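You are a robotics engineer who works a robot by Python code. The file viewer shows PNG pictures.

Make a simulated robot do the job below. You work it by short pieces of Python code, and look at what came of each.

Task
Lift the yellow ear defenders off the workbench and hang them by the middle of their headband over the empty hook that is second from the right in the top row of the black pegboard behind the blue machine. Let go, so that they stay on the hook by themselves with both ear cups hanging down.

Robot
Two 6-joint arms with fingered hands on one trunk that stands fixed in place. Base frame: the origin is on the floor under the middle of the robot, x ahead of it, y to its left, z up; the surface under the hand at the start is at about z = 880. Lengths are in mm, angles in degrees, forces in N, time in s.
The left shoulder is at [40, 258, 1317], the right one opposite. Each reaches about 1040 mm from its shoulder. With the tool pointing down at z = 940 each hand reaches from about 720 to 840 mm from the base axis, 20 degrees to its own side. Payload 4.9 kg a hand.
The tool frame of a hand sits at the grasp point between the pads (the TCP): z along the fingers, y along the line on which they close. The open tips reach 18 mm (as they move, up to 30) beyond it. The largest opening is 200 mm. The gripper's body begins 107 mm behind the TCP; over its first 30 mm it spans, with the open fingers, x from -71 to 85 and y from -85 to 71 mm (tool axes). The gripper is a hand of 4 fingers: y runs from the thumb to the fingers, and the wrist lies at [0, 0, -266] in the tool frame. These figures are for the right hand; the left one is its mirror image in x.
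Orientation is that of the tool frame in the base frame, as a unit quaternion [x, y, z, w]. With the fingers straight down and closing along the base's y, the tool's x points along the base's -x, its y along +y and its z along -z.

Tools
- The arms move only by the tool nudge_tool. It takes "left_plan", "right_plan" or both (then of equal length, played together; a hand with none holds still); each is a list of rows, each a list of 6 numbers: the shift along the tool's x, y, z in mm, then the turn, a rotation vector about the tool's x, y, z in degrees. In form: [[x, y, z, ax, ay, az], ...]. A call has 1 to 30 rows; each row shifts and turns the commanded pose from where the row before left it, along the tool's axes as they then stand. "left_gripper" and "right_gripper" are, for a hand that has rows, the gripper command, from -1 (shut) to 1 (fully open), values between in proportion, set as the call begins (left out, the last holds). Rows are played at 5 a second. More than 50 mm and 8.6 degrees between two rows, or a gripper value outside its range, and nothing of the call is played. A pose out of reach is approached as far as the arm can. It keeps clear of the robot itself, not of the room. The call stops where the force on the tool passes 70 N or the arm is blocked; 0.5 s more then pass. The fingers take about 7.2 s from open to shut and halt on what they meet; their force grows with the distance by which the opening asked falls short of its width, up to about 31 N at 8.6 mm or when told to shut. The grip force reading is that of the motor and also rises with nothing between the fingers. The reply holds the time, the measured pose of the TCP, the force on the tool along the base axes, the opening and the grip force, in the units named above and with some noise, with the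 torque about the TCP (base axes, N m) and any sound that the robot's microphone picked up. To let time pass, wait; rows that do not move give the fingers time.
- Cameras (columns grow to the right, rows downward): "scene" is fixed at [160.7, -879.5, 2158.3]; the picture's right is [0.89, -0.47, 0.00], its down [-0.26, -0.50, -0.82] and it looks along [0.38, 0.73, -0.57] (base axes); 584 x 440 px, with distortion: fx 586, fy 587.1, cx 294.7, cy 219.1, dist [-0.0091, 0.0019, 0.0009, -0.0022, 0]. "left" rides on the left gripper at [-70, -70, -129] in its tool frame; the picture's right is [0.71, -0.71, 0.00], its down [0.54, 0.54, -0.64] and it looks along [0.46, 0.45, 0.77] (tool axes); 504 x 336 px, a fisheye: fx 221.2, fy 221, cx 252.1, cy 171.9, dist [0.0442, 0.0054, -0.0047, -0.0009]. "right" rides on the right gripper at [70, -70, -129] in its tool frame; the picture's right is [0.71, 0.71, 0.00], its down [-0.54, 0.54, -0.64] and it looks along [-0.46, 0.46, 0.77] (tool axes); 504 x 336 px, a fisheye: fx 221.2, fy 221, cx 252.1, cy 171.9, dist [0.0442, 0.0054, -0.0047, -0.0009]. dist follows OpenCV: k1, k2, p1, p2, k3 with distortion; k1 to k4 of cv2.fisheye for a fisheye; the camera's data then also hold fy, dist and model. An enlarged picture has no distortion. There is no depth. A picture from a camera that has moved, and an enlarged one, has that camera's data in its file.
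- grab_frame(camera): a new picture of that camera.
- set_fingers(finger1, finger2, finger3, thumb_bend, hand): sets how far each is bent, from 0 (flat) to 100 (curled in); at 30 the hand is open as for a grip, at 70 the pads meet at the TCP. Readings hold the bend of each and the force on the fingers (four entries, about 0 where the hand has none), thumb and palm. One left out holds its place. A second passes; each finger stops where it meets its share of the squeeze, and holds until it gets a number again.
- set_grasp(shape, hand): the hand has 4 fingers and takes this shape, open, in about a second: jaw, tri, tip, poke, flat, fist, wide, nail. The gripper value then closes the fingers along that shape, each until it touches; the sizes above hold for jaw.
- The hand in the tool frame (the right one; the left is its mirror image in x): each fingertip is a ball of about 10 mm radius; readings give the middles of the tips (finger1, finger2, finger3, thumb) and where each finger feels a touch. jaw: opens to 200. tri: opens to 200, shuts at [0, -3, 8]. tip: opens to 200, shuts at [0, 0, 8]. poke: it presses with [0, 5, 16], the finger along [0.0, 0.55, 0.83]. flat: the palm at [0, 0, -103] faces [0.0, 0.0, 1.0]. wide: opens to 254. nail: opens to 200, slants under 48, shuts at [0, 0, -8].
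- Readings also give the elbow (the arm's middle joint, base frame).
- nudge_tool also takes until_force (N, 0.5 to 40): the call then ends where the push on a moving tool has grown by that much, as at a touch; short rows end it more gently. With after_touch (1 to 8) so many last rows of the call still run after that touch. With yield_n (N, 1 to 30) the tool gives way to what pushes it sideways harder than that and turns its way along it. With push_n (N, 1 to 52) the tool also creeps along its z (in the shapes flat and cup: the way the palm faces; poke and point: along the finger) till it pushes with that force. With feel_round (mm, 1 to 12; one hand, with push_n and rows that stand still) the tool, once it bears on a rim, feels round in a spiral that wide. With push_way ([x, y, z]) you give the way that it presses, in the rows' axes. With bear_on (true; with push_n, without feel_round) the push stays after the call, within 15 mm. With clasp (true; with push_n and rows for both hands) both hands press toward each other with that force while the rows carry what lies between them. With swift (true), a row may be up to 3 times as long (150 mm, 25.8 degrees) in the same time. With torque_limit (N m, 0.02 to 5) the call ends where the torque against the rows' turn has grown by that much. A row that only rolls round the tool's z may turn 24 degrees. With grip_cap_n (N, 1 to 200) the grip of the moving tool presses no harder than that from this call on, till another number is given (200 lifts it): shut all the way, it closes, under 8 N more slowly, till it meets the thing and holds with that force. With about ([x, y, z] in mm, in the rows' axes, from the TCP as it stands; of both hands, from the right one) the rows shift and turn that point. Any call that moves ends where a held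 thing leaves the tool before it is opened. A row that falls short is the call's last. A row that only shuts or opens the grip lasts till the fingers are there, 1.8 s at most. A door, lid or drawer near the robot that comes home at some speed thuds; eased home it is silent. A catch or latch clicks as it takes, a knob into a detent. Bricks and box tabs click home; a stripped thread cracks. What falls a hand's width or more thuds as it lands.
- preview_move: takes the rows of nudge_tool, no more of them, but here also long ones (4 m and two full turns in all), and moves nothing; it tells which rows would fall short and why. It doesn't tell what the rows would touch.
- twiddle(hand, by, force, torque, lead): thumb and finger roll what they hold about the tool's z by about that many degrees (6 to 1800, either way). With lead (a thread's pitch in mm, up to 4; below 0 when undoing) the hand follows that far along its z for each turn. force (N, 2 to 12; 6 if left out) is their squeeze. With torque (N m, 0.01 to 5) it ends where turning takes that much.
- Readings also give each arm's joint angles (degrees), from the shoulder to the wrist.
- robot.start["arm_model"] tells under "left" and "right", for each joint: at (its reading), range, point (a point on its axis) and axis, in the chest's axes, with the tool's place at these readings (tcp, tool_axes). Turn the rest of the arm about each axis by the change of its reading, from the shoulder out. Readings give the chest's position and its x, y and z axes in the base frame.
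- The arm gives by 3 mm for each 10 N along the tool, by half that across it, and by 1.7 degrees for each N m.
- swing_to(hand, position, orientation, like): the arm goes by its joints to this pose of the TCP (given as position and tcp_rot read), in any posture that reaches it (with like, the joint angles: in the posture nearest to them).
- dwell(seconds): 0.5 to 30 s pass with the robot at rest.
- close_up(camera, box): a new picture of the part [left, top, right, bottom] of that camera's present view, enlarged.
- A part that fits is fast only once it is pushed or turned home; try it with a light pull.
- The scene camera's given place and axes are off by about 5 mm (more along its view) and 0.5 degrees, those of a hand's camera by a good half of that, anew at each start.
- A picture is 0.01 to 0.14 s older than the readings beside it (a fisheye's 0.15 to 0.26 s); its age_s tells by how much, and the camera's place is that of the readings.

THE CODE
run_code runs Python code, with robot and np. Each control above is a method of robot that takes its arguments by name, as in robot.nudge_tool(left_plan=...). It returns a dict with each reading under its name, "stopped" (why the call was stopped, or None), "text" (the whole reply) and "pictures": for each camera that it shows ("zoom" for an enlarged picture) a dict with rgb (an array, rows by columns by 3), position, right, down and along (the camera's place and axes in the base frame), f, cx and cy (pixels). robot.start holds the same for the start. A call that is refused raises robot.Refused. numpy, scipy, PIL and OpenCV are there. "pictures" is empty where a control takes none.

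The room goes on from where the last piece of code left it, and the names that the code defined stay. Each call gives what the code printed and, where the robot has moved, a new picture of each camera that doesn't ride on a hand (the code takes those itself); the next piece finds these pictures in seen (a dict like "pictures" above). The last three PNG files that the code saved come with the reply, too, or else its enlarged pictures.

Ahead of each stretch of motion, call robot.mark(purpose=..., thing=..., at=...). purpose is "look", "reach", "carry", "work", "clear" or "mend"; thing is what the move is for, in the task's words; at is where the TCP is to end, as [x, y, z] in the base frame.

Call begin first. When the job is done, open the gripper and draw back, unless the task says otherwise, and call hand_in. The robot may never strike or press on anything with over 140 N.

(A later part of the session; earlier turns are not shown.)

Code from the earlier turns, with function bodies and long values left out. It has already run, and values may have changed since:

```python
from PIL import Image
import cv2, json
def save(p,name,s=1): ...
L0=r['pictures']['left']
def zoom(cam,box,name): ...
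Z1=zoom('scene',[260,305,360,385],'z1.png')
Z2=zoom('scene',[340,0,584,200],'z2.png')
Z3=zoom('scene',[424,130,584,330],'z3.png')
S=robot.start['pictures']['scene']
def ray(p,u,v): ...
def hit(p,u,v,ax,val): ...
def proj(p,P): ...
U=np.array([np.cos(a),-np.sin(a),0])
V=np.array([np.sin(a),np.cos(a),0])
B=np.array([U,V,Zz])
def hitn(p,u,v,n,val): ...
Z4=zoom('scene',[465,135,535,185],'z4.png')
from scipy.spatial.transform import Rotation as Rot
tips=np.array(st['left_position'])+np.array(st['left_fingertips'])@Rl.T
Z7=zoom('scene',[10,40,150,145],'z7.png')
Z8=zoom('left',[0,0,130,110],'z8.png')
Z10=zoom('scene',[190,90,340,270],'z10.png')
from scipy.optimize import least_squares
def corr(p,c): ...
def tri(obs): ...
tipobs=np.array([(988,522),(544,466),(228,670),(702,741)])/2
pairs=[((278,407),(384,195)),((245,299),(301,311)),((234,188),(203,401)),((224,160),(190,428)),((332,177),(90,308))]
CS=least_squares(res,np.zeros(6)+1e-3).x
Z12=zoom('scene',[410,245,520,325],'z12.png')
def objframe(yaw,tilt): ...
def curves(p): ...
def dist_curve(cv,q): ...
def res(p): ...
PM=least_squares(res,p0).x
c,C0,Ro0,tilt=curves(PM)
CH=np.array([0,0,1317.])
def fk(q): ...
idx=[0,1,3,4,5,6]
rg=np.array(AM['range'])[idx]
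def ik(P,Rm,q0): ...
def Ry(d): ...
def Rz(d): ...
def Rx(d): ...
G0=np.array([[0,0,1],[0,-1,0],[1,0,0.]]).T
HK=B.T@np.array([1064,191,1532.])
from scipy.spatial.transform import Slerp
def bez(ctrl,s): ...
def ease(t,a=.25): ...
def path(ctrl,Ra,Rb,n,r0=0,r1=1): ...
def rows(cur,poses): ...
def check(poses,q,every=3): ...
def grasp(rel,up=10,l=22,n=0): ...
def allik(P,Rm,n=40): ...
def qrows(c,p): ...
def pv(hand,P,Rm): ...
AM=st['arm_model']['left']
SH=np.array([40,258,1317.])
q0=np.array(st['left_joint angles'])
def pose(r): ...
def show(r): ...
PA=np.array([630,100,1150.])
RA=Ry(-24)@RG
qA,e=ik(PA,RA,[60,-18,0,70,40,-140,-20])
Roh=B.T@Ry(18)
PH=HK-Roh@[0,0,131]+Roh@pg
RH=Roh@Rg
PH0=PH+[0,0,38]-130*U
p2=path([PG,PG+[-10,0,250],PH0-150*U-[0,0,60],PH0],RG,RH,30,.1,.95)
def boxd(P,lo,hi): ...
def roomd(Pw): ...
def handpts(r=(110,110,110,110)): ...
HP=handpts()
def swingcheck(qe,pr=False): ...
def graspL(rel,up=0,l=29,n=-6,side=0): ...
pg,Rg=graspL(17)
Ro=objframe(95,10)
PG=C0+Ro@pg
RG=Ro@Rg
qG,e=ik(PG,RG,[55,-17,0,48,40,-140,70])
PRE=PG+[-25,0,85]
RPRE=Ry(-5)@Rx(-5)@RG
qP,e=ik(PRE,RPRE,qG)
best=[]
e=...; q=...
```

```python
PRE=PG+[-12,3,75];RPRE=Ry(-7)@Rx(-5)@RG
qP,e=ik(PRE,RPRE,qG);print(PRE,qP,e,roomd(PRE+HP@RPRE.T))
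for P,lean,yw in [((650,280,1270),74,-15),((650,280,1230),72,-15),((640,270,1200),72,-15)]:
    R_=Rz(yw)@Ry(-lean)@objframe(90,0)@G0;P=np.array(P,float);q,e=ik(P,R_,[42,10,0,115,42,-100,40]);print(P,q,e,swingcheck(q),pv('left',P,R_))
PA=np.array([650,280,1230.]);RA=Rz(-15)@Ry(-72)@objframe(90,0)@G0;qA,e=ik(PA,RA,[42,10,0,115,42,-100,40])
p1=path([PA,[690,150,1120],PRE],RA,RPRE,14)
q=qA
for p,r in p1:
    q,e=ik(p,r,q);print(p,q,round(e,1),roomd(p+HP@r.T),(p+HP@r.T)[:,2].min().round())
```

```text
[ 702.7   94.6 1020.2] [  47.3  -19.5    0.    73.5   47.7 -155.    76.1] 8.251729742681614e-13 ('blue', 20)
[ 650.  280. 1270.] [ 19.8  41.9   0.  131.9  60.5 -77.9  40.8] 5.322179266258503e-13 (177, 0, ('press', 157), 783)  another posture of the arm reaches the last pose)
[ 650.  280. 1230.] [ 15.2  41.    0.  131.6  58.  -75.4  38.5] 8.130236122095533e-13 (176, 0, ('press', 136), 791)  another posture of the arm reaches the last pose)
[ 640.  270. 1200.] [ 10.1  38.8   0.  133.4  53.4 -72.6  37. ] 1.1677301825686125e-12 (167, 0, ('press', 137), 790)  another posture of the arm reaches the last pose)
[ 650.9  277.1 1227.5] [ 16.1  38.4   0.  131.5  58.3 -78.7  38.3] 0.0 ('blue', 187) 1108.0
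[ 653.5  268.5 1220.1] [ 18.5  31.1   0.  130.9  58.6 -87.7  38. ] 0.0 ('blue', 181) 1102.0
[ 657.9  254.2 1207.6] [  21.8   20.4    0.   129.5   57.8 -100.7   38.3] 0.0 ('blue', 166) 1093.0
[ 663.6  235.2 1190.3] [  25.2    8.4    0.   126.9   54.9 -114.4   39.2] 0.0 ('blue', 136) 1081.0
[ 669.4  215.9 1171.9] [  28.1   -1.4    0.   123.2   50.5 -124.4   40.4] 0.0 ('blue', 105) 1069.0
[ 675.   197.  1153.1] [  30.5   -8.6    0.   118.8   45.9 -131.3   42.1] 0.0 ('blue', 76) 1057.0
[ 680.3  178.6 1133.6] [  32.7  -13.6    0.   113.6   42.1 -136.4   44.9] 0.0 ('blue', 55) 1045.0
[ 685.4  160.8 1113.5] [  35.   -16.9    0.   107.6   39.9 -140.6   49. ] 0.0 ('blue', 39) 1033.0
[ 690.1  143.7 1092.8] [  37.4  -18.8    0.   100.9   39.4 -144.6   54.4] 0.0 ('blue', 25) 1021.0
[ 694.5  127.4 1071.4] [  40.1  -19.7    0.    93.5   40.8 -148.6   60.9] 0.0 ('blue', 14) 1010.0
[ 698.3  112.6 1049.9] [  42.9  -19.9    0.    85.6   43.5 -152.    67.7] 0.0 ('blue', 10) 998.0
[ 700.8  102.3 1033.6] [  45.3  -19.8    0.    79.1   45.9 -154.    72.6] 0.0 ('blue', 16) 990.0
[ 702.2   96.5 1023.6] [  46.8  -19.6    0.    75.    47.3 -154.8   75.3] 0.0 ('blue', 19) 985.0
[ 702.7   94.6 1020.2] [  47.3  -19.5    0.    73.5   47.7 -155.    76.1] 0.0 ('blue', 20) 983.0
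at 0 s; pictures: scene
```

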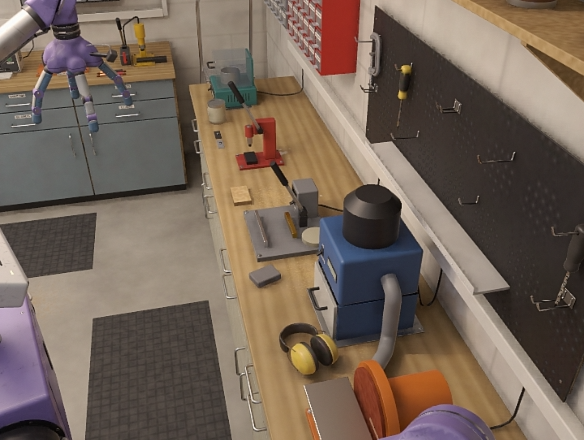

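```python
PA=np.array([640,275,1215.]);RA=Rz(-15)@Ry(-72)@objframe(90,0)@G0;qA,e=ik(PA,RA,[42,10,0,115,42,-100,40]);print(qA,swingcheck(qA))
robot.mark(purpose='reach',thing='yellow ear defenders',at=PG.round().tolist())
try:
    r=robot.swing_to(hand='left',position=PA.tolist(),orientation=Rot.from_matrix(RA).as_quat().tolist(),like=qA.tolist());show(r)
    cur=(PA,RA)
    L1=robot.grab_frame(camera='left')['pictures']['left'];save(L1,'l1.png',2)
except robot.Refused as ex: print('refused',ex)
```

```text
[ 11.8  41.8   0.  133.4  55.6 -73.   39.2] (169, 0, ('press', 143), 784)
stopped None
  time_s: 8.7
  left_position: [638.5, 274.5, 1215.0]
  left_tcp_rot: [0.642, 0.492, 0.358, 0.466]
  left_force: [0.8, 0.2, -0.2]
  left_moment: [-0.04, -0.02, 0.02]
  left_opening: 199.8
  left_grasp_force: 0.0
  left_shape: jaw
  left_bend: [30.0, 30.0, 30.0, 30.0]
  left_finger forces: [0.0, 0.0, 0.0, 0.0, 0.0, 0.0]
  left_fingertips: [[-110.3, 0.4, 8.7], [-0.3, 110.1, 8.6], [110.4, 0.6, 7.8], [-0.4, -110.4, 7.6]]
  left_joint angles: [-18.1, 138.3, 0.0, 133.5, 151.3, 40.5, -42.6]
  left_elbow: [158.1, 505.3, 1572.4]
at 9 s; pictures: scene, l1.png
```

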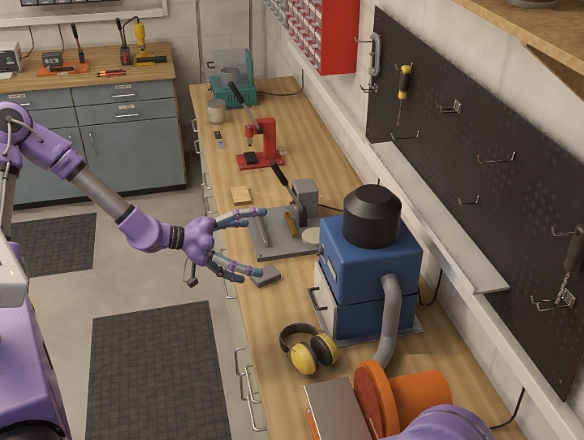

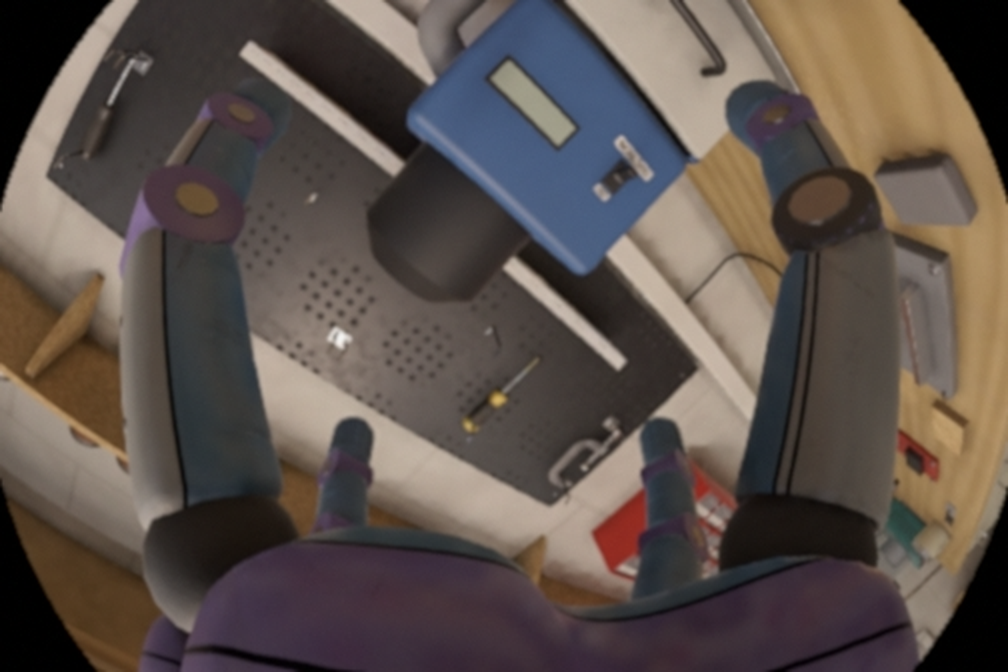

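```python
q1=np.array(r['left_joint angles']);print(swingcheck(q1),fk(q1)[0])
rA=r
Z20=zoom('left',[110,70,270,230],'z20.png')
Z21=zoom('left',[20,10,140,130],'z21.png')
Z22=zoom('scene',[170,185,300,305],'z22.png')
```

```text
(294, 0, ('blue', 163), 933) [ 639.3  274.1 1215.3]
z20.png (504, 504, 3) {'position': array([ 483.7,  244.2, 1188.9]), 'right': array([-0. ,  0.7, -0.7]), 'down': array([-0.3,  0.6,  0.7]), 'along': array([1. , 0.2, 0.2]), 'f': 576.3, 'cx': 454.0, 'cy': 326.6, 'age_s': 0.228}
z21.png (504, 504, 3) {'position': array([ 483.7,  244.2, 1188.9]), 'right': array([-0. ,  0.7, -0.7]), 'down': array([-0.3,  0.6,  0.7]), 'along': array([1. , 0.2, 0.2]), 'f': 260.1, 'cx': 557.7, 'cy': 557.7, 'age_s': 0.228}
z22.png (443, 584, 3) {'position': array([ 160.7, -879.5, 2158.3]), 'right': array([ 0.9, -0.5,  0. ]), 'down': array([-0.3, -0.5, -0.8]), 'along': array([ 0.4,  0.7, -0.6]), 'f': 2166.7, 'cx': 512.3, 'cy': 125.9, 'age_s': 0.097}
at 9 s; pictures: z20.png, z21.png, z22.png
```

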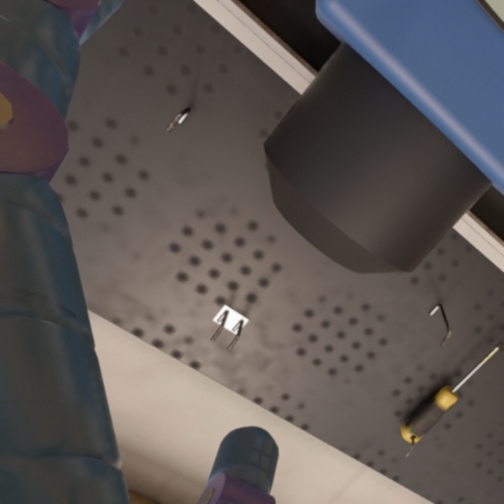

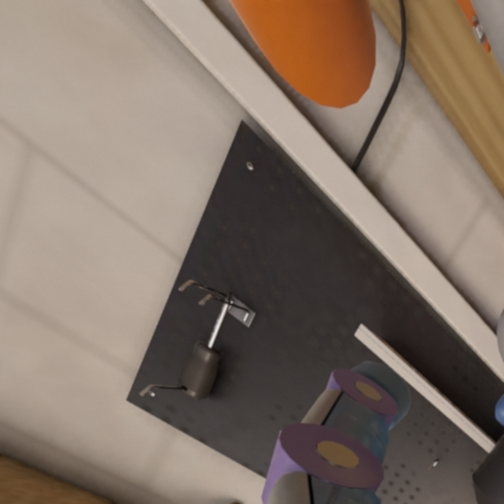

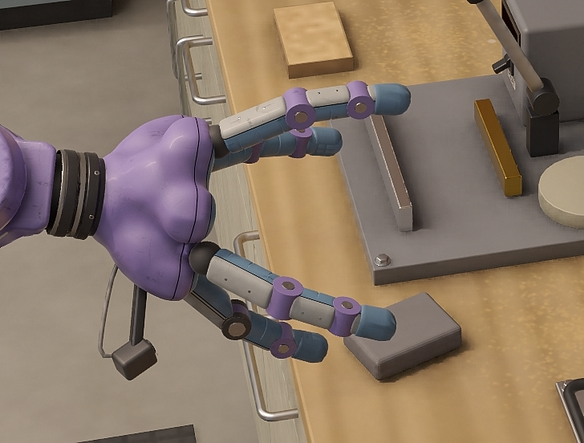

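```python
Pm,Rm=pose(rA);tips2=Pm+np.array(rA['left_fingertips'])@Rm.T
print(proj(corr(Z22,CS),tips2))
tipobs2=np.array([(381,324),(396,99),(329,141),(313,348)])
def corrH(p,c):
    q=dict(p);M=np.array([p['right'],p['down'],p['along']]).T;M2=M@Rot.from_rotvec(np.radians(c[:3])).as_matrix()
    q['right'],q['down'],q['along']=M2.T;q['position']=np.array(p['position'])+M@c[3:6];return q
prs=[('smalltip',(Z3,296,153),(Z20,169,131)),('smallbend',(Z3,335,161),(Z20,188,110)),('longtip',(Z2,147,297),(Z20,442,345)),('longbend',(Z2,205,304),(Z20,440,306)),
('righttip',(Z3,503,216),(Z21,141,394)),('tray',(Z12,331,275),(Z21,362,324)),('sdtip',(Z2,162,287),(Z20,501,344)),('d1',(Z2,247,228),(Z20,228,349)),('d2',(Z2,256,236),(Z20,212,340))]+[('screw',(Z10,*s),(Z8,*l)) for s,l in pairs]
tipsets=[(Z7,tips,tipobs),(Z22,tips2,tipobs2)]
def resB(c):
    r=[]
    for z,t,o in tipsets: r+=list((proj(corr(z,c[:6]),t)-o).ravel()/(z['f']/1000))
    for nm,s,l in prs:
        o1,d1=ray(corr(s[0],c[:6]),*s[1:]);o2,d2=ray(corrH(l[0],c[6:]),*l[1:]);n=np.cross(d1,d2);r.append((o1-o2)@n/np.linalg.norm(n)/2.5)
    return np.r_[r,c[:3]/0.4,c[3:6]/5,c[6:9]/.25,c[9:]/3]
cc=least_squares(resB,np.zeros(12)+1e-3).x;CS=cc[:6];CL=cc[6:];print(np.round(cc,2).tolist());print(resB(cc))
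for nm,s,l in prs:
    P,e=tri([(corr(s[0],CS),*s[1:]),(corrH(l[0],CL),*l[1:])]);print(nm,B@P,e)
Sc=corr(S,CS);L1c=corrH(L1,CL)
for nm,s,l in [('blue top near corner',(682,520),(412,122)),('blue top far corner',(642,440),(585,272))]:
    P,e=tri([(Sc,s[0]/2,s[1]/2),(L1c,l[0]/2,l[1]/2)]);print(nm,P,B@P,e)
```

```text
[[380.1 323.2]
 [394.2 101.1]
 [327.3 140.6]
 [312.3 346.1]]
[0.22, 0.14, -0.38, 5.25, 2.25, -3.39, 0.04, -0.11, -0.25, -0.25, -0.34, 1.24]
[-0.5  0.4  0.7  0.5  0.5 -0.2  0.1 -1.2  0.1 -0.2 -0.4  1.  -0.3  0.1
  0.2 -0.4  0.3  0.1 -0.2  0.6 -0.5 -0.4  1.5 -1.1 -0.4  0.8 -0.6  0.5
 -1.7  1.   0.5  0.3 -0.9  1.1  0.4 -0.7  0.2 -0.4 -1.  -0.1 -0.1  0.4]
smalltip [1073.   305.1 1359.2] [0.4 0.4]
smallbend [1124.6  303.8 1340.8] [0.1 0.1]
longtip [1039.9  687.1 1360.3] [0.2 0.2]
longbend [1127.6  687.4 1339.8] [0.7 0.7]
righttip [1035.7  -77.1 1539.6] [0.7 0.7]
tray [1031.6  105.9 1217.7] [0.5 0.5]
sdtip [1104.4  786.9 1322.8] [1.9 1.9]
d1 [1074.1  494.  1537.6] [1.4 1.4]
d2 [1074.6  471.9 1537.6] [0.5 0.5]
screw [634.1 781.3 899.2] [1. 1.]
screw [ 631.9 1051.   906. ] [0.7 0.7]
screw [ 676.2 1426.7  892.9] [0.6 0.6]
screw [ 673.2 1531.9  892. ] [2.1 2.1]
screw [ 853.4 1421.2  895.2] [1.3 1.3]
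blue top near corner [ 848.2  145.8 1177.5] [ 784.4  354.3 1177.5] [1.8 1.8]
blue top far corner [ 902.9  346.  1169.7] [ 787.   561.8 1169.7] [0.2 0.2]
at 9 s; pictures: none, as the robot has not moved
```

```python
Z4c=corr(Z4,CS);h0=B@hitn(Z4c,424,159,U,1131);print(h0)
HOOK=np.array([hitn(Z4c,*q,V,h0[1]) for q in [(411,162),(395,218),(385,226),(133,241),(122,232),(111,187)]]);print(HOOK@B.T,HOOK[-1])
Z1c=corr(Z1,CS);PM=least_squares(res,PM).x;c,C0,Ro0,tilt=curves(PM);print(np.round(PM,1).tolist())
q0=q1.copy()
for P,lean,yw in [((640,230,1180),62,-15),((640,215,1170),55,-15),((650,200,1160),52,-20),((660,190,1160),52,-25),((660,180,1140),42,-25)]:
    R_=Rz(yw)@Ry(-lean)@objframe(90,0)@G0;P=np.array(P,float);sol=allik(P,R_,24)
    print(P,lean,yw,pv('left',P,R_) if False else robot.preview_move(left_plan=qrows(cur,[(P,R_)]))['text'].split('\n')[0])
    for q,e in sol: print('    ',q,round(e,1),swingcheck(q))
```

```text
[1131.   203.9 1535.7]
[[1127.2  203.9 1535.3]
 [1126.3  203.9 1518.3]
 [1123.8  203.9 1516.1]
 [1047.7  203.9 1521.7]
 [1043.8  203.9 1524.9]
 [1037.9  203.9 1539.3]] [1055.8  -63.4 1539.3]
[743.1, 97.5, 93.1, 51.0, 41.3, 29.3, 52.8, 0.8, 17.9, 1.0, 53.0, 83.7, 16.5, 56.0, 33.0]
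[ 640.  230. 1180.] 62 -15 left hand would fall short: row 1 (row 1: joint 2 at its end (1 is at the shoulder); short by 39.0 mm and 7.0 degrees; another posture of the arm reaches the last pose)
     [  18.2   14.4    0.   131.8   56.  -103.7   34.2] 0.0 (103, -1, ('blue', 155), 244)
[ 640.  215. 1170.] 55 -15 left hand would fall short: row 1 (row 1: joint 2 at its end (1 is at the shoulder); short by 58.0 mm and 12.0 degrees; another posture of the arm reaches the last pose)
     [ 22.8   5.2   0.  129.3 156.  119.8 135.4] 0.0 (236, -16, ('blue', 134), 644)
     [  22.8    5.2    0.   129.3   57.6 -119.8   37. ] 0.0 (99, -3, ('blue', 134), 239)
[ 650.  200. 1160.] 52 -20 left hand would fall short: row 1 (row 1: joint 2 at its end (1 is at the shoulder); short by 74.0 mm and 16.0 degrees; another posture of the arm reaches the last pose)
     [ 25.2   4.5   0.  125.2 157.5 122.8 130.1] 0.0 (257, -20, ('blue', 112), 716)
     [  25.2    4.6    0.   125.2   62.6 -122.8   35.2] 0.0 (92, -3, ('blue', 112), 233)
[ 660.  190. 1160.] 52 -25 left hand would fall short: row 1 (row 1: joint 2 at its end (1 is at the shoulder); short by 82.0 mm and 17.0 degrees; another posture of the arm reaches the last pose)
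     [  26.8    6.2    0.   122.1   67.  -121.1   31.9] 0.0 (85, -2, ('blue', 102), 231)
[ 660.  180. 1140.] 42 -25 left hand would fall short: row 1 (row 1: joint 2 at its end (1 is at the shoulder); short by 103.0 mm and 27.0 degrees; another posture of the arm reaches the last pose)
     [  31.5   -0.7    0.   117.    69.9 -139.2   39.5] 0.0 (76, -8, ('blue', 79), 256)
     [ 31.5  -0.8   0.  117.  143.2 139.2 112.8] 0.0 (320, -29, ('blue', 79), 912)
at 9 s; pictures: scene
```

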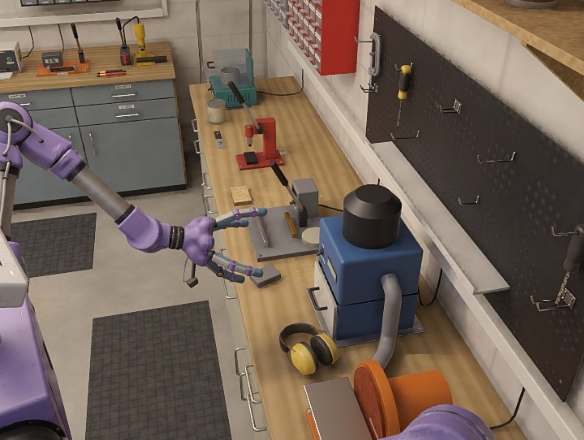

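```python
PB=np.array([640,215,1175.]);RB=Rz(-20)@Ry(-59)@objframe(90,0)@G0;sol=allik(PB,RB,30);print(sol);qB=sol[0][0];print(swingcheck(qB))
assert qB[5]<0
robot.mark(purpose='reach',thing='yellow ear defenders',at=PG.round().tolist())
try:
    r=robot.swing_to(hand='left',position=PB.tolist(),orientation=Rot.from_matrix(RB).as_quat().tolist(),like=qB.tolist());show(r)
    cur=(PB,RB);rB=r
    L2=robot.grab_frame(camera='left')['pictures']['left'];save(L2,'l2.png',2)
except robot.Refused as ex: print('refused',ex)
```

```text
[(array([  20.5,   14. ,    0. ,  129.7,   62.8, -108.4,   33.2]), np.float64(1.3737289106165542e-12)), (array([ 21.6,   7.9,   0. , 130. , 164. , 113.9, 137.7]), np.float64(12.268267420800736))]
(97, -1, ('blue', 144), 233)
refused it found no way there; nothing moved
at 9 s; pictures: scene
```

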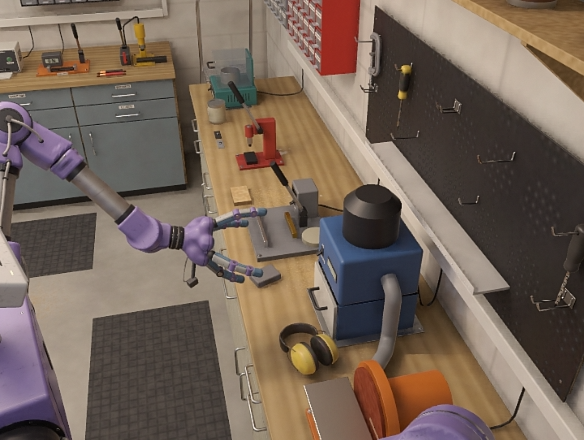

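```python
def jpath(qa,qb,n): return [fk(qa+(qb-qa)*s)[:2] for s in np.linspace(0,1,n+1)[1:]]
def ortho(ps): return [(p,Rot.from_matrix(r).as_matrix()) for p,r in ps]
for n in [8,12,20,30]:
    ps=ortho(jpath(q1,qB,n));print(n,robot.preview_move(left_plan=rows(cur,ps))['text'].split('\n')[0])
for s in np.linspace(0,1,11):
    q=q1+(qB-q1)*s;p,R_,pts=fk(q);print(q,p,'wrist',pts[5],'elbow',pts[3])
x=robot.preview_move(left_plan=[[0,0,1,0,0,0]]);print(x)
```

```text
rows 8 max step 48.3 14.5
8 left hand would fall short: row 5, 6, 7, 8 (row 5: joint 4 at its end (1 is at the shoulder); short by 22.0 mm and 5.0 degrees; another posture of the arm reaches the last pose)
rows 12 max step 33.1 10.1
12 left hand would fall short: row 7, 8, 9, 10, 11, 12 (row 7: joint 4 at its end (1 is at the shoulder); short by 14.0 mm and 3.0 degrees; another posture of the arm reaches the last pose)
rows 20 max step 20.5 6.3
20 left hand would fall short: row 11, 12, 13, 14, 15, 16, 17, 18, 19 (row 11: joint 4 at its end (1 is at the shoulder); short by 7.0 mm and 1.0 degrees; another posture of the arm reaches the last pose)
rows 30 max step 14.0 4.3
30 every row is in reach
[-18.1 138.3   0.  133.5 151.3  40.5 -42.6] [ 639.3  274.1 1215.3] wrist [ 395.3  339.9 1297.4] elbow [ 157.7  506.3 1571.7]
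[-14.2 125.9   0.  133.1 142.4  25.6 -35. ] [ 618.9  243.4 1224.9] wrist [ 392.8  359.5 1303. ] elbow [ 125.5  560.5 1520.9]
[-10.4 113.4   0.  132.7 133.6  10.7 -27.4] [ 594.4  220.4 1231.6] wrist [ 390.5  374.8 1304.2] elbow [  98.9  600.5 1457.2]
[ -6.5 101.    0.  132.4 124.7  -4.2 -19.9] [ 572.1  205.4 1231.4] wrist [ 389.2  385.  1301.9] elbow [  80.6  624.4 1384.2]
[ -2.7  88.6   0.  132.  115.9 -19.1 -12.3] [ 557.8  197.  1223.8] wrist [ 389.8  389.4 1297.4] elbow [  72.3  631.2 1306.3]
[  1.2  76.2   0.  131.6 107.  -34.   -4.7] [ 555.   193.7 1210.9] wrist [ 392.5  387.7 1292.4] elbow [  74.6  620.5 1228.5]
[  5.1  63.7   0.  131.2  98.2 -48.9   2.9] [ 564.2  194.1 1196.6] wrist [ 397.4  379.6 1288.4] elbow [  87.2  592.8 1155.4]
[  8.9  51.3   0.  130.8  89.3 -63.8  10.5] [ 582.7  197.3 1184.5] wrist [ 404.2  365.5 1287. ] elbow [ 108.5  549.4 1091.6]
[ 12.8  38.9   0.  130.5  80.5 -78.6  18.1] [ 605.5  202.7 1176.9] wrist [ 411.9  345.8 1289.7] elbow [ 136.2  492.4 1040.9]
[ 16.7  26.4   0.  130.1  71.6 -93.5  25.6] [ 626.5  209.2 1174. ] wrist [ 419.6  321.3 1297.7] elbow [ 167.1  424.3 1006.2]
[  20.5   14.     0.   129.7   62.8 -108.4   33.2] [ 640.  215. 1175.] wrist [ 426.   292.9 1312. ] elbow [197.5 348.5 989.3]
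{'stopped': None, 'text': 'every row is in reach\nleft fingertips at the last pose, as now bent (base frame): [[620.0, 167.0, 1212.0], [681.0, 264.0, 1317.0], [677.0, 379.0, 1212.0], [615.0, 282.0, 1108.0]]', 'every row is in reach': '', 'left fingertips at the last pose, as now bent (base frame)': [[620.0, 167.0, 1212.0], [681.0, 264.0, 1317.0], [677.0, 379.0, 1212.0], [615.0, 282.0, 1108.0]], 'pictures': {}}
at 9 s; pictures: scene
```

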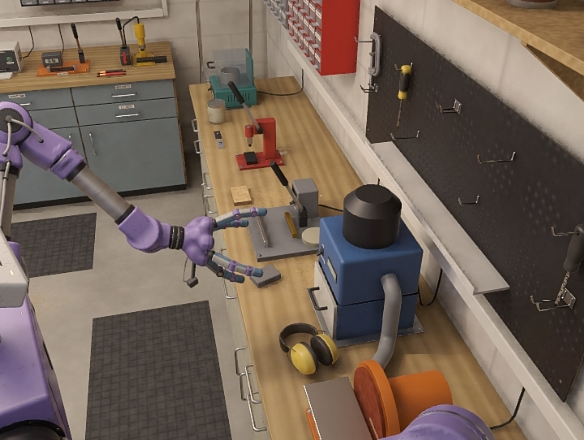

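```python
from scipy.interpolate import PchipInterpolator
def graspL(rel,up=0,l=29,n=-8,side=4):
    Rg=Rz(side)@Ry(-rel)@G0@Rz(90); return np.array([n,l,up])-18*Rg[:,2],Rg
pg,Rg=graspL(17);Ro=objframe(95,10);PG=C0+Ro@pg;RG=Ro@Rg
qG,e=ik(PG,RG,[55,-17,0,48,106,140,48]);print(PG,qG,e,roomd(PG+HP@RG.T))
HK=B.T@np.array([1069,204,1523.])
def hang(du,dv,dz,pit,yw,roll=0):
    Roh=B.T@Rz(yw)@Ry(pit)@Rx(roll);return HK+B.T@np.array([du,dv,dz],float)-Roh@[0,0,131]+Roh@pg,Roh@Rg
for a_ in [(0,0,6,20,1),(-5,0,22,20,1),(-30,4,30,17,0),(-55,8,36,14,-1),(-80,14,38,12,-2),(-110,25,38,12,-3)]:
    P,R_=hang(*a_);print(a_,P,ik(P,R_,[80,-18,0,30,150,30,20]),np.linalg.norm(P-266*R_[:,2]-SH).round(1))
K=np.array([q1,[-5,90,0,133,140,30,0],[8,45,0,132,148,62,22],[21,3,0,128,146,108,42]],float)
ip=PchipInterpolator([0,.38,.68,1],K)
for s in np.linspace(0,1,11):
    q=ip(s);p,R_,pts=fk(q);print(q,p,np.round(R_[:,2],2).tolist(),np.round(R_[:,1],2).tolist(),roomd(p+HP@R_.T))
for n in [14,20,25,30]:
  for push in [0,2]:
    ps=ortho([(fk(ip(s))[0]+np.array([-.8,.6,0])*push*np.exp(-((ip(s)[1]-90)/20)**2),fk(ip(s))[1]) for s in np.linspace(0,1,n+1)[1:]]);print(n,push,robot.preview_move(left_plan=rows(cur,ps))['text'].split('\n')[0])
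```

```text
[715.5  94.3 947. ] [ 55.4 -17.1   0.   48.2 108.2 142.5  48.1] 6.273349547269404e-13 ('blue', 18)
(0, 0, 6, 20, 1) [1024.2  -27.6 1409.6] (array([ 86.1, -18.7,   0. ,  22.5, 150. ,  27. ,  12.4]), np.float64(8.829204895530189e-13)) 768.8
(-5, 0, 22, 20, 1) [1019.3  -26.4 1425.6] (array([ 85.8, -18.7,   0. ,  25.6, 151.3,  29.9,   9.2]), np.float64(6.939668198305281e-13)) 766.2
(-30, 4, 30, 17, 0) [1003.1  -16.7 1430.1] (array([ 77. , -18.9,   0. ,  40.7, 155.3,  33.3,   0.4]), np.float64(1.1195190419530941e-11)) 745.6
(-55, 8, 36, 14, -1) [ 986.9   -7.4 1432.9] (array([ 71.2, -18.9,   0. ,  50.2, 159.2,  33.9,  -5.4]), np.float64(1.0796052822033234e-11)) 725.8
(-80, 14, 38, 12, -2) [ 969.2    4.3 1432.9] (array([ 66.3, -18.7,   0. ,  58.4, 163.4,  35.3, -11.2]), np.float64(3.342820644822795e-13)) 704.7
(-110, 25, 38, 12, -3) [ 943.7   23.2 1432.9] (array([ 61.5, -18.8,   0. ,  68.2, 164. ,  41.6, -16.4]), np.float64(4.958506365958339)) 675.1
[-18.1 138.3   0.  133.5 151.3  40.5 -42.6] [ 639.3  274.1 1215.3] [0.92, -0.25, -0.31] [0.3, -0.08, 0.95] ('blue', 195)
[-15.  126.5   0.  133.4 146.   34.2 -29.7] [ 632.5  265.2 1235.5] [0.91, -0.35, -0.24] [0.32, 0.2, 0.93] ('blue', 195)
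[-11.6 114.    0.  133.3 142.5  31.1 -18. ] [ 630.6  267.9 1266.2] [0.91, -0.39, -0.12] [0.31, 0.49, 0.81] ('blue', 195)
[ -8.  100.9   0.  133.2 140.5  30.1  -7.5] [ 630.8  279.4 1301. ] [0.92, -0.38, 0.03] [0.29, 0.75, 0.59] ('blue', 193)
[ -4.2  87.2   0.  133.  140.1  30.3   1.7] [ 631.1  296.8 1334.1] [0.93, -0.33, 0.18] [0.27, 0.92, 0.27] ('blue', 192)
[  0.   72.2   0.  132.7 142.8  37.7   9.6] [ 637.8  343.3 1359.3] [0.94, -0.14, 0.3] [0.21, 0.95, -0.23] ('blue', 195)
[  4.5  56.8   0.  132.4 146.6  51.1  16.6] [ 646.4  399.6 1347.3] [0.95, 0.13, 0.28] [0.13, 0.66, -0.74] ('press', 165)
[  8.8  42.2   0.  131.9 148.   64.5  23.3] [ 653.4  424.2 1309.2] [0.95, 0.29, 0.13] [0.08, 0.18, -0.98] ('press', 166)
[ 13.   28.6   0.  131.  147.9  77.7  29.9] [ 661.9  413.2 1259.9] [0.94, 0.34, -0.07] [0.04, -0.32, -0.95] ('press', 157)
[ 17.   15.5   0.  129.6 147.4  92.3  36.1] [ 669.4  362.3 1207.9] [0.92, 0.25, -0.31] [-0.02, -0.74, -0.67] ('blue', 159)
[ 21.   3.   0. 128. 146. 108.  42.] [ 667.4  274.5 1172.2] [0.87, 0.03, -0.5] [-0.11, -0.96, -0.24] ('blue', 129)
rows 14 max step 70.0 25.0
14 0 every row is in reach
rows 14 max step 70.0 25.0
14 2 left hand would fall short: row 5, 6 (row 5: the arm can't take that pose from this posture; short by 8.0 mm and 4.0 degrees; another posture of the arm reaches the last pose)
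rows 20 max step 50.1 17.6
20 0 every row is in reach
rows 20 max step 50.1 17.6
20 2 left hand would fall short: row 8, 9 (row 8: the arm can't take that pose from this posture; short by 20.0 mm and 12.0 degrees; another posture of the arm reaches the last pose)
rows 25 max step 40.5 14.1
25 0 every row is in reach
rows 25 max step 40.5 14.1
25 2 left hand would fall short: row 9, 10 (row 9: the arm can't take that pose from this posture; short by 8.0 mm and 4.0 degrees; another posture of the arm reaches the last pose)
rows 30 max step 34.0 11.8
30 0 every row is in reach
rows 30 max step 34.0 11.8
30 2 left hand would fall short: row 11, 12, 13 (row 11: the arm can't take that pose from this posture; short by 7.0 mm and 4.0 degrees; another posture of the arm reaches the last pose)
at 9 s; pictures: scene
```

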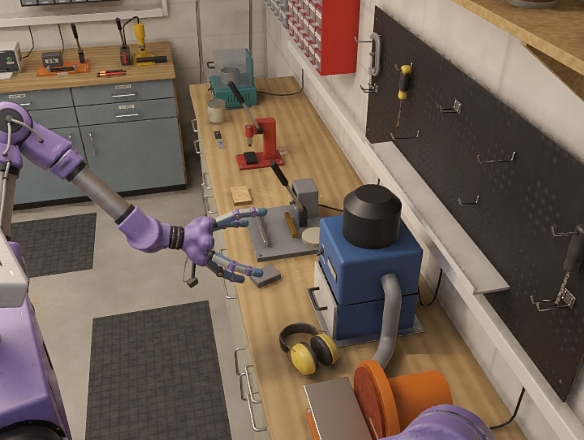

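```python
print('floor pts',[hit(L0,u/2,v/2,2,0) for u,v in [(628,311),(712,274),(540,348)]])
print('top pts',[hit(L0,u/2,v/2,2,880) for u,v in [(531,502),(745,436),(600,590)]])
im=cv2.resize(np.array(L0['rgb']).astype(np.uint8),None,fx=2,fy=2,interpolation=cv2.INTER_CUBIC)
im2=cv2.resize(np.array(seen['scene']['rgb']).astype(np.uint8),None,fx=2,fy=2,interpolation=cv2.INTER_CUBIC)
E=np.array([fk(q1+(qB-q1)*s)[2][3] for s in np.linspace(0,1,11)])
for w in proj(L0,E): cv2.circle(im,tuple((w*2).astype(int).tolist()),6,(255,0,0),2)
for w in proj(Sc,E): cv2.circle(im2,tuple((w*2).astype(int).tolist()),6,(255,0,0),2)
Image.fromarray(im).save('e1.png');Image.fromarray(im2).save('e2.png')
```

```text
floor pts [array([-867.9,  932.5,   -0. ]), array([-980.3,  505.1,    0. ]), array([-740.2, 1390.5,    0. ])]
top pts [array([-666.7, 1435.5,  880. ]), array([-911. ,  696.4,  880. ]), array([-1717.3,  1867. ,   880. ])]
at 9 s; pictures: e1.png, e2.png
```

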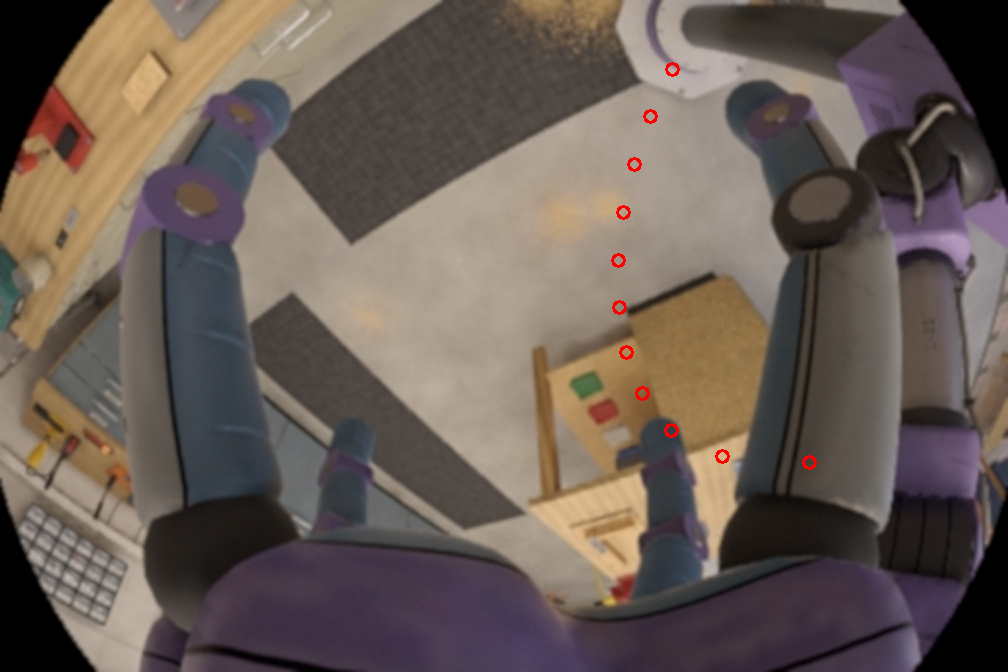

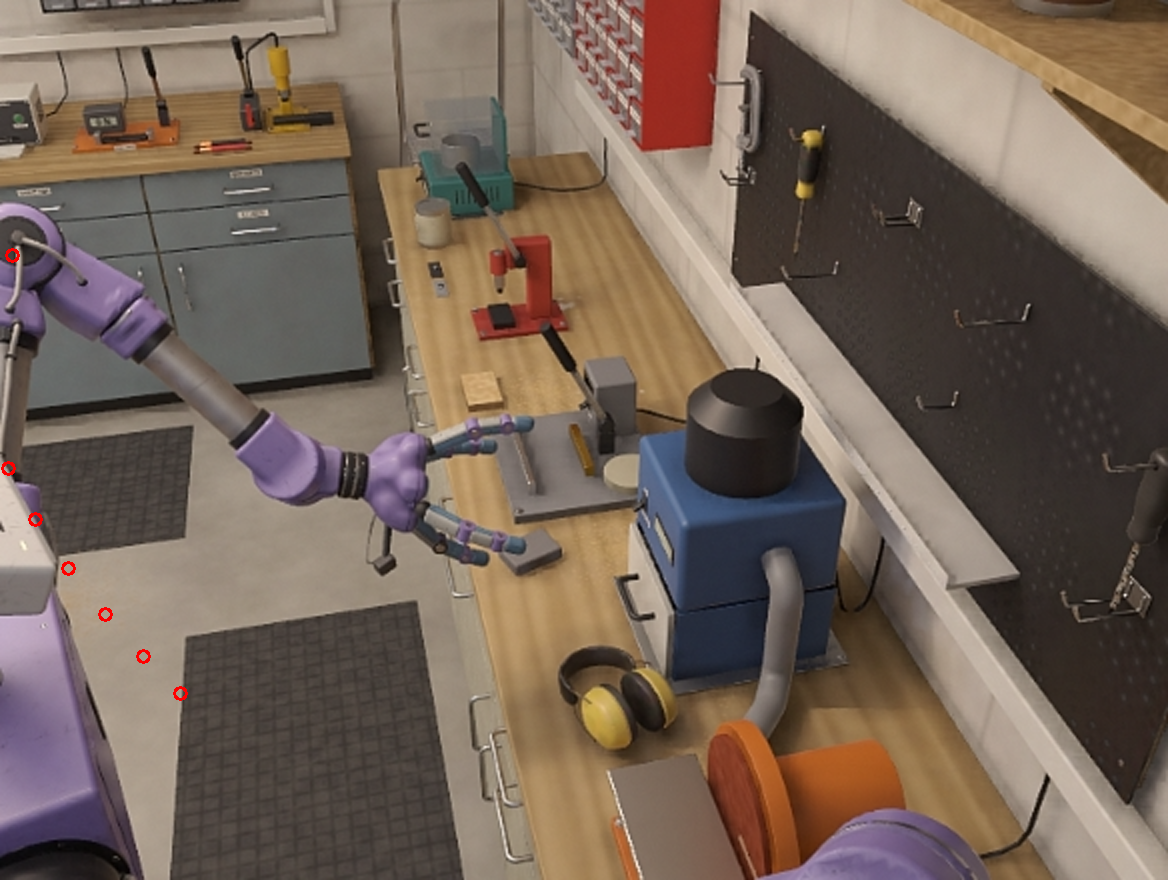

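```python
def jac(q):
    p,R_,_=fk(q);J=np.zeros((6,6))
    for k,i in enumerate(idx):
        d=q.copy();d[i]+=.05;p2,R2,_=fk(d);M=R2@np.linalg.inv(R_);J[:,k]=np.r_[(p2-p)/1000,M[2,1],M[0,2],M[1,0]]/np.radians(.05)
    return p,R_,J
def dls(poses,q,lam,w,its,off):
    q=q.copy();last=cur;mx=0
    for P,Rm in poses:
        sl=Slerp([0,1],Rot.from_matrix([last[1],Rm]))
        for f in (.5,1):
            Pt=last[0]+(P-last[0])*f+off;Rt=sl(f).as_matrix()
            for _ in range(its):
                p,R_,J=jac(q);W=np.diag([1,1,1,w,w,w]);e=W@np.r_[(Pt-p)/1000,Rot.from_matrix(Rt@R_.T).as_rotvec()];J=W@J
                q[idx]=np.clip(q[idx]+np.degrees(np.clip(J.T@np.linalg.solve(J@J.T+lam**2*np.eye(6),e),-.2,.2)),rg[:,0],rg[:,1])
        last=(P,Rm)
    return q
def kpath(K,ks,n):
    ip=PchipInterpolator(ks,np.array(K,float));return ortho([fk(ip(s))[:2] for s in np.linspace(0,1,n+1)[1:]])
qT=np.array([25,5,0,125,100,-90,10.])
cands={
'a':([q1,[-13,108,0,132.5,132,27,-22],[-9,72,0,131.5,128,9,-20],[-4,56,0,131,125,-14,-17],[20.5,14,0,129.7,62.8,-108.4,33.2]],[0,.18,.4,.55,1]),
'b':([q1,[-14,112,0,133,146,-8,-36],[-5,72,0,131.5,136,-22,-28],[20.5,14,0,129.7,62.8,-108.4,33.2]],[0,.27,.52,1]),
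'c':([q1,[-13,108,0,132.5,125,27,-12],[-9,72,0,131.5,116,9,-6],[-4,56,0,131,114,-14,-3],[20.5,14,0,129.7,62.8,-108.4,33.2]],[0,.18,.4,.55,1])}
for nm,(K,ks) in cands.items():
    ps=kpath(K,ks,28);print(nm,robot.preview_move(left_plan=rows(cur,ps+ortho(jpath(np.array(K[-1]),qT,2))))['text'].split('\n')[0])
    print('  ',[p.round().tolist() for p,_ in ps[2::4]])
    for lam,w,its in [(.05,.3,3),(.02,.3,4),(.03,1,5),(.01,.3,8)]:
        print('    ',[dls(ps,q1,lam,w,its,np.array([-.8,.6,0])*o)[[1,4,5]].round().tolist() for o in (-1,1)])
```

```text
rows 30 max step 131.0 27.4
a every row is in reach
   [[630.0, 259.0, 1246.0], [618.0, 259.0, 1259.0], [604.0, 246.0, 1261.0], [573.0, 192.0, 1271.0], [541.0, 133.0, 1266.0], [556.0, 107.0, 1221.0], [626.0, 177.0, 1177.0]]
     [[14.0, 63.0, -108.0], [14.0, 63.0, -108.0]]
     [[14.0, 63.0, -109.0], [14.0, 63.0, -108.0]]
     [[14.0, 63.0, -109.0], [14.0, 63.0, -108.0]]
     [[147.0, 141.0, 34.0], [14.0, 63.0, -108.0]]
rows 30 max step 131.0 27.4
b every row is in reach
   [[591.0, 231.0, 1163.0], [538.0, 200.0, 1146.0], [534.0, 182.0, 1183.0], [537.0, 164.0, 1238.0], [528.0, 133.0, 1254.0], [555.0, 114.0, 1222.0], [627.0, 178.0, 1179.0]]
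     [[14.0, 63.0, -108.0], [14.0, 63.0, -108.0]]
     [[14.0, 63.0, -109.0], [14.0, 63.0, -108.0]]
     [[14.0, 63.0, -109.0], [14.0, 63.0, -108.0]]
     [[14.0, 63.0, -109.0], [14.0, 63.0, -108.0]]
rows 30 max step 131.0 27.4
c left hand would fall short: row 23, 24, 25, 26, 27, 28, 29, 30 (row 23: joint 2 at its end (1 is at the shoulder); short by 15.0 mm and 5.0 degrees; another posture of the arm reaches the last pose)
   [[627.0, 251.0, 1252.0], [612.0, 250.0, 1269.0], [601.0, 243.0, 1267.0], [578.0, 194.0, 1264.0], [556.0, 141.0, 1251.0], [572.0, 120.0, 1212.0], [629.0, 182.0, 1176.0]]
     [[14.0, 63.0, -108.0], [14.0, 63.0, -108.0]]
     [[147.0, 141.0, 34.0], [14.0, 63.0, -108.0]]
     [[14.0, 63.0, -109.0], [14.0, 63.0, -108.0]]
     [[147.0, 141.0, 34.0], [14.0, 63.0, -108.0]]
at 9 s; pictures: scene
```

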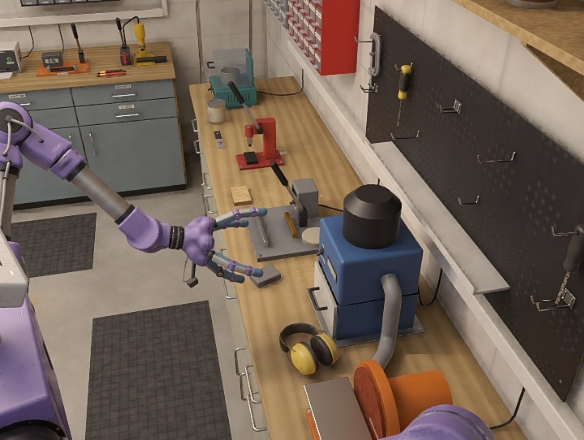

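```python
from scipy.interpolate import BSpline
AX=np.array(AM['axis'],float);AX[idx]/=np.linalg.norm(AX[idx],axis=1)[:,None];PT=np.array(AM['point'],float)
TA=Rot.from_matrix(np.array(AM['tool_axes']).T).as_matrix()
def fkv(Q):
    n=len(Q);Rm=np.tile(np.eye(3),(n,1,1));t=np.zeros((n,3))
    for i in idx:
        Ri=Rot.from_rotvec(np.outer(np.radians(Q[:,i]-AM['at'][i]),AX[i])).as_matrix()
        t=t+np.einsum('nij,nj->ni',Rm,PT[i]-Ri@PT[i]);Rm=Rm@Ri
    return Rm@np.array(AM['tcp'])+t+CH,Rm@TA
def roomv(Pw):
    P=Pw@B.T;rr=np.hypot(P[:,0]-905,P[:,1]-465)-78;zz=P[:,2]-1310
    return np.min([boxd(P,[770,332,880],[1025,572,1185]),boxd(P,[738,388,955],[775,510,990]),np.hypot(np.maximum(rr,0),np.maximum(zz,0)),boxd(P,[810,90,880],[925,340,1160]),boxd(P,[730,-140,880],[795,110,1190]),boxd(P,[615,-140,880],[735,115,1020]),boxd(P,[1028,100,1215],[1132,1000,1245]),1130-P[:,0]],axis=0)
def optpath(qa,qb,n,HPts,margin,extra=None,nc=9,wj=1.,wr=2.):
    kn=np.r_[[0]*3,np.linspace(0,1,nc-2),[1]*3];Bm=BSpline(kn,np.eye(nc),3)(np.linspace(0,1,n+1))
    g=np.array([kn[i+1:i+4].mean() for i in range(nc)]);C=qa+np.outer(g,qb-qa)
    def mk(x): D=C.copy();D[1:-1,idx]=x.reshape(-1,6);return D
    def f(x):
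        Q=Bm@mk(x);P,Rm=fkv(Q);W=P[:,None]+np.einsum('nij,kj->nki',Rm,HPts)
        d=roomv(W.reshape(-1,3)).reshape(n+1,-1).min(1);dq=np.diff(Q,axis=0)
        r=[np.diff(P,axis=0).ravel(),wr*np.degrees(np.diff(Rm,axis=0)).ravel()/1.41,wj*dq.ravel(),4*np.maximum(margin-d,0),40*np.maximum(-19-Q[:,1],0),20*np.maximum(np.abs(Q[:,5])-158,0),20*np.maximum(Q[:,3]-136,0),20*np.maximum(Q[:,4]-156,0)]
        if extra: r.append(extra(Q,P,Rm,W))
        return np.concatenate(r)
    x=least_squares(f,C[1:-1][:,idx].ravel(),max_nfev=80).x;return BSpline(kn,mk(x),3)
def graspL(rel,up=0,l=29,n=-8,side=0):
    Rg=Rz(side)@Ry(-rel)@G0; return np.array([n,l,up])-18*Rg[:,2],Rg
pg,Rg=graspL(17,side=2);Ro=objframe(95,10);PG=C0+Ro@pg;RG=Ro@Rg
qG,e=ik(PG,RG,[55,-17,0,48,40,-140,70]);PRE=PG+[-4,0,65];RPRE=Ry(-5)@Rx(-3)@RG;qP,e=ik(PRE,RPRE,qG);print(qG,qP,e)
def ex1(Q,P,Rm,W):
    dq=np.diff(Q,axis=0);w=np.exp(-((Q[1:,1]-90)/18)**2)
    return np.r_[12*w*(dq[:,4]-.15*dq[:,1]),4*np.maximum(975-W[:,:,2].min(1),0)]
n=44;sp1=optpath(q1,qP,n,HP,np.interp(np.arange(n+1),[0,30,40,44],[110,70,28,18]),ex1,nc=11,wj=2.)
Q=sp1(np.linspace(0,1,23));P,Rm=fkv(Q)
for q,p,r_ in zip(Q,P,Rm): print(q,p,np.round(r_[:,2],2).tolist(),np.round(r_[:,0],2).tolist(),roomv(p+HP@r_.T).min().round(),(p+HP@r_.T)[:,2].min().round())
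```

```text
[  53.2  -17.7    0.    52.    38.  -142.    69.2] [  51.4  -18.6    0.    65.1   48.7 -155.1   77.5] 4.395583913106426e-13
[-18.1 138.3   0.  133.5 151.3  40.5 -42.6] [ 639.3  274.1 1215.3] [0.92, -0.25, -0.31] [0.26, 0.97, -0.0] 197.0 1095.0
[-18.2 129.5   0.  131.1 143.9  31.3 -37.8] [ 638.3  269.  1207.7] [0.88, -0.35, -0.31] [0.35, 0.93, -0.06] 185.0 1088.0
[-17.4 121.3   0.  129.2 137.   22.1 -32.5] [ 632.5  266.3 1201.3] [0.84, -0.44, -0.3] [0.43, 0.9, -0.11] 181.0 1082.0
[-15.8 112.6   0.  127.6 131.9  12.3 -27.7] [ 624.5  267.  1194.4] [0.81, -0.51, -0.3] [0.48, 0.86, -0.16] 182.0 1076.0
[-13.5 102.6   0.  126.1 129.    1.7 -23.8] [ 616.1  268.6 1186.8] [0.77, -0.57, -0.29] [0.52, 0.82, -0.23] 186.0 1070.0
[-10.6  92.1   0.  124.5 127.2  -9.3 -20.3] [ 608.6  267.6 1179.8] [0.73, -0.62, -0.28] [0.55, 0.78, -0.29] 189.0 1065.0
[ -7.4  81.8   0.  122.5 125.3 -20.3 -16.3] [ 603.9  264.6 1172.7] [0.7, -0.67, -0.26] [0.58, 0.74, -0.35] 190.0 1059.0
[ -3.9  72.1   0.  120.4 122.7 -31.  -11.7] [ 603.   259.9 1163.9] [0.66, -0.71, -0.24] [0.6, 0.69, -0.4] 187.0 1053.0
[ -0.2  63.1   0.  118.3 119.1 -41.3  -6.4] [ 605.   252.2 1153.1] [0.63, -0.74, -0.25] [0.61, 0.67, -0.42] 181.0 1043.0
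[  3.5  55.1   0.  116.7 114.5 -51.2  -0.4] [ 609.6  241.5 1141.7] [0.6, -0.75, -0.27] [0.62, 0.65, -0.44] 171.0 1033.0
[  7.2  47.8   0.  115.5 109.3 -60.9   5.8] [ 616.5  229.7 1130.5] [0.58, -0.75, -0.31] [0.61, 0.66, -0.44] 158.0 1024.0
[ 10.7  41.    0.  114.6 104.1 -70.6  12.2] [ 624.9  217.6 1119.5] [0.57, -0.74, -0.37] [0.6, 0.67, -0.43] 143.0 1014.0
[ 14.1  34.4   0.  113.7  99.5 -80.4  18.3] [ 632.9  204.9 1108.5] [0.55, -0.72, -0.43] [0.58, 0.7, -0.43] 126.0 1006.0
[ 17.2  27.9   0.  112.7  95.3 -90.4  24.2] [ 640.6  191.7 1097.6] [0.53, -0.69, -0.49] [0.55, 0.72, -0.42] 111.0 999.0
[  20.2   21.3    0.   111.5   91.4 -100.4   29.6] [ 648.2  177.9 1086.6] [0.51, -0.65, -0.56] [0.51, 0.75, -0.41] 95.0 992.0
[  23.2   14.6    0.   109.8   87.3 -110.4   34.7] [ 655.7  163.5 1075.6] [0.49, -0.61, -0.63] [0.48, 0.78, -0.4] 80.0 986.0
[  26.1    8.     0.   107.6   83.1 -120.    39.6] [ 663.4  149.2 1065.1] [0.45, -0.56, -0.69] [0.43, 0.82, -0.37] 65.0 980.0
[  29.2    1.7    0.   104.5   78.6 -129.2   44.9] [ 671.2  136.3 1055.4] [0.42, -0.49, -0.76] [0.38, 0.86, -0.35] 54.0 976.0
[  32.6   -4.     0.   100.3   73.5 -137.4   50.6] [ 679.7  125.2 1046.2] [0.37, -0.41, -0.83] [0.31, 0.9, -0.31] 45.0 975.0
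[  36.5   -9.     0.    94.3   67.7 -144.4   56.8] [ 689.2  115.8 1036.9] [0.31, -0.31, -0.9] [0.22, 0.94, -0.26] 37.0 975.0
[  41.2  -13.     0.    86.1   61.2 -149.5   63.5] [ 699.5  108.1 1027.4] [0.23, -0.2, -0.95] [0.11, 0.98, -0.18] 28.0 977.0
[  46.3  -16.2    0.    76.    54.5 -153.    70.5] [ 707.5  101.3 1019. ] [0.14, -0.06, -0.99] [0.01, 1.0, -0.06] 25.0 979.0
[  51.4  -18.6    0.    65.1   48.7 -155.1   77.5] [ 710.9   94.2 1012. ] [0.04, 0.07, -1.0] [-0.08, 0.99, 0.06] 21.0 980.0
at 9 s; pictures: none, as the robot has not moved
```

```python
def spposes(sp,s0,s1,n,a=.15,fix=True):
    ss=np.array([s0+(s1-s0)*ease(i/n,a) for i in range(n+1)]);P,Rm=fkv(sp(ss));return list(zip(P[1:],Rm[1:]))
ps=spposes(sp1,0,.7,28,.1);rw=rows(cur,ps)
t=robot.preview_move(left_plan=rows(cur,ps+[(PRE,RPRE),(PG,RG)]))['text'];print(t)
sim=[[dls(ps,q1,lam,w,its,np.array([-.8,.6,0])*o)[[1,4,5]].round().tolist() for o in (-1,1)] for lam,w,its in [(.05,.3,3),(.02,.3,4),(.03,1,5),(.01,.3,8)]];print(sim)
if t.startswith('every row'):
    robot.mark(purpose='reach',thing='yellow ear defenders',at=PG.round().tolist())
    r=robot.nudge_tool(left_plan=rw);show(r);cur=ps[-1];rC=r;print(cur[0],sp1(.7))
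    L3=robot.grab_frame(camera='left')['pictures']['left'];save(L3,'l3.png',2)
```

```text
rows 28 max step 12.0 3.5
rows 30 max step 101.3 55.5
every row is in reach
left fingertips at the last pose, as now bent (base frame): [[723.0, -14.0, 926.0], [824.0, 104.0, 935.0], [706.0, 204.0, 953.0], [605.0, 86.0, 943.0]]
[[[12.0, 86.0, -114.0], [12.0, 86.0, -114.0]], [[12.0, 86.0, -114.0], [12.0, 86.0, -114.0]], [[12.0, 86.0, -114.0], [12.0, 86.0, -114.0]], [[12.0, 86.0, -114.0], [12.0, 86.0, -114.0]]]
stopped None
  time_s: 14.7
  left_position: [659.5, 157.1, 1071.5]
  left_tcp_rot: [0.746, 0.519, 0.028, 0.416]
  left_force: [0.6, 0.5, 0.5]
  left_moment: [0.01, -0.02, 0.04]
  left_opening: 199.8
  left_grasp_force: 0.0
  left_shape: jaw
  left_bend: [30.0, 30.0, 30.0, 30.0]
  left_finger forces: [0.1, 0.0, 0.1, 0.0, 0.0, 0.1]
  left_fingertips: [[-110.3, 0.4, 8.7], [-0.3, 110.1, 8.6], [110.4, 0.6, 7.8], [-0.4, -110.4, 7.6]]
  left_joint angles: [24.3, 11.9, 0.0, 109.1, 85.7, -114.3, 36.8]
  left_elbow: [220.2, 332.0, 997.2]
  left joints allow a turn about the tool's z of: [210.0, -130.0]
[ 658.8  157.7 1071.3] [  24.3   11.9    0.   109.    85.7 -114.3   36.6]
at 15 s; pictures: scene, l3.png
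```

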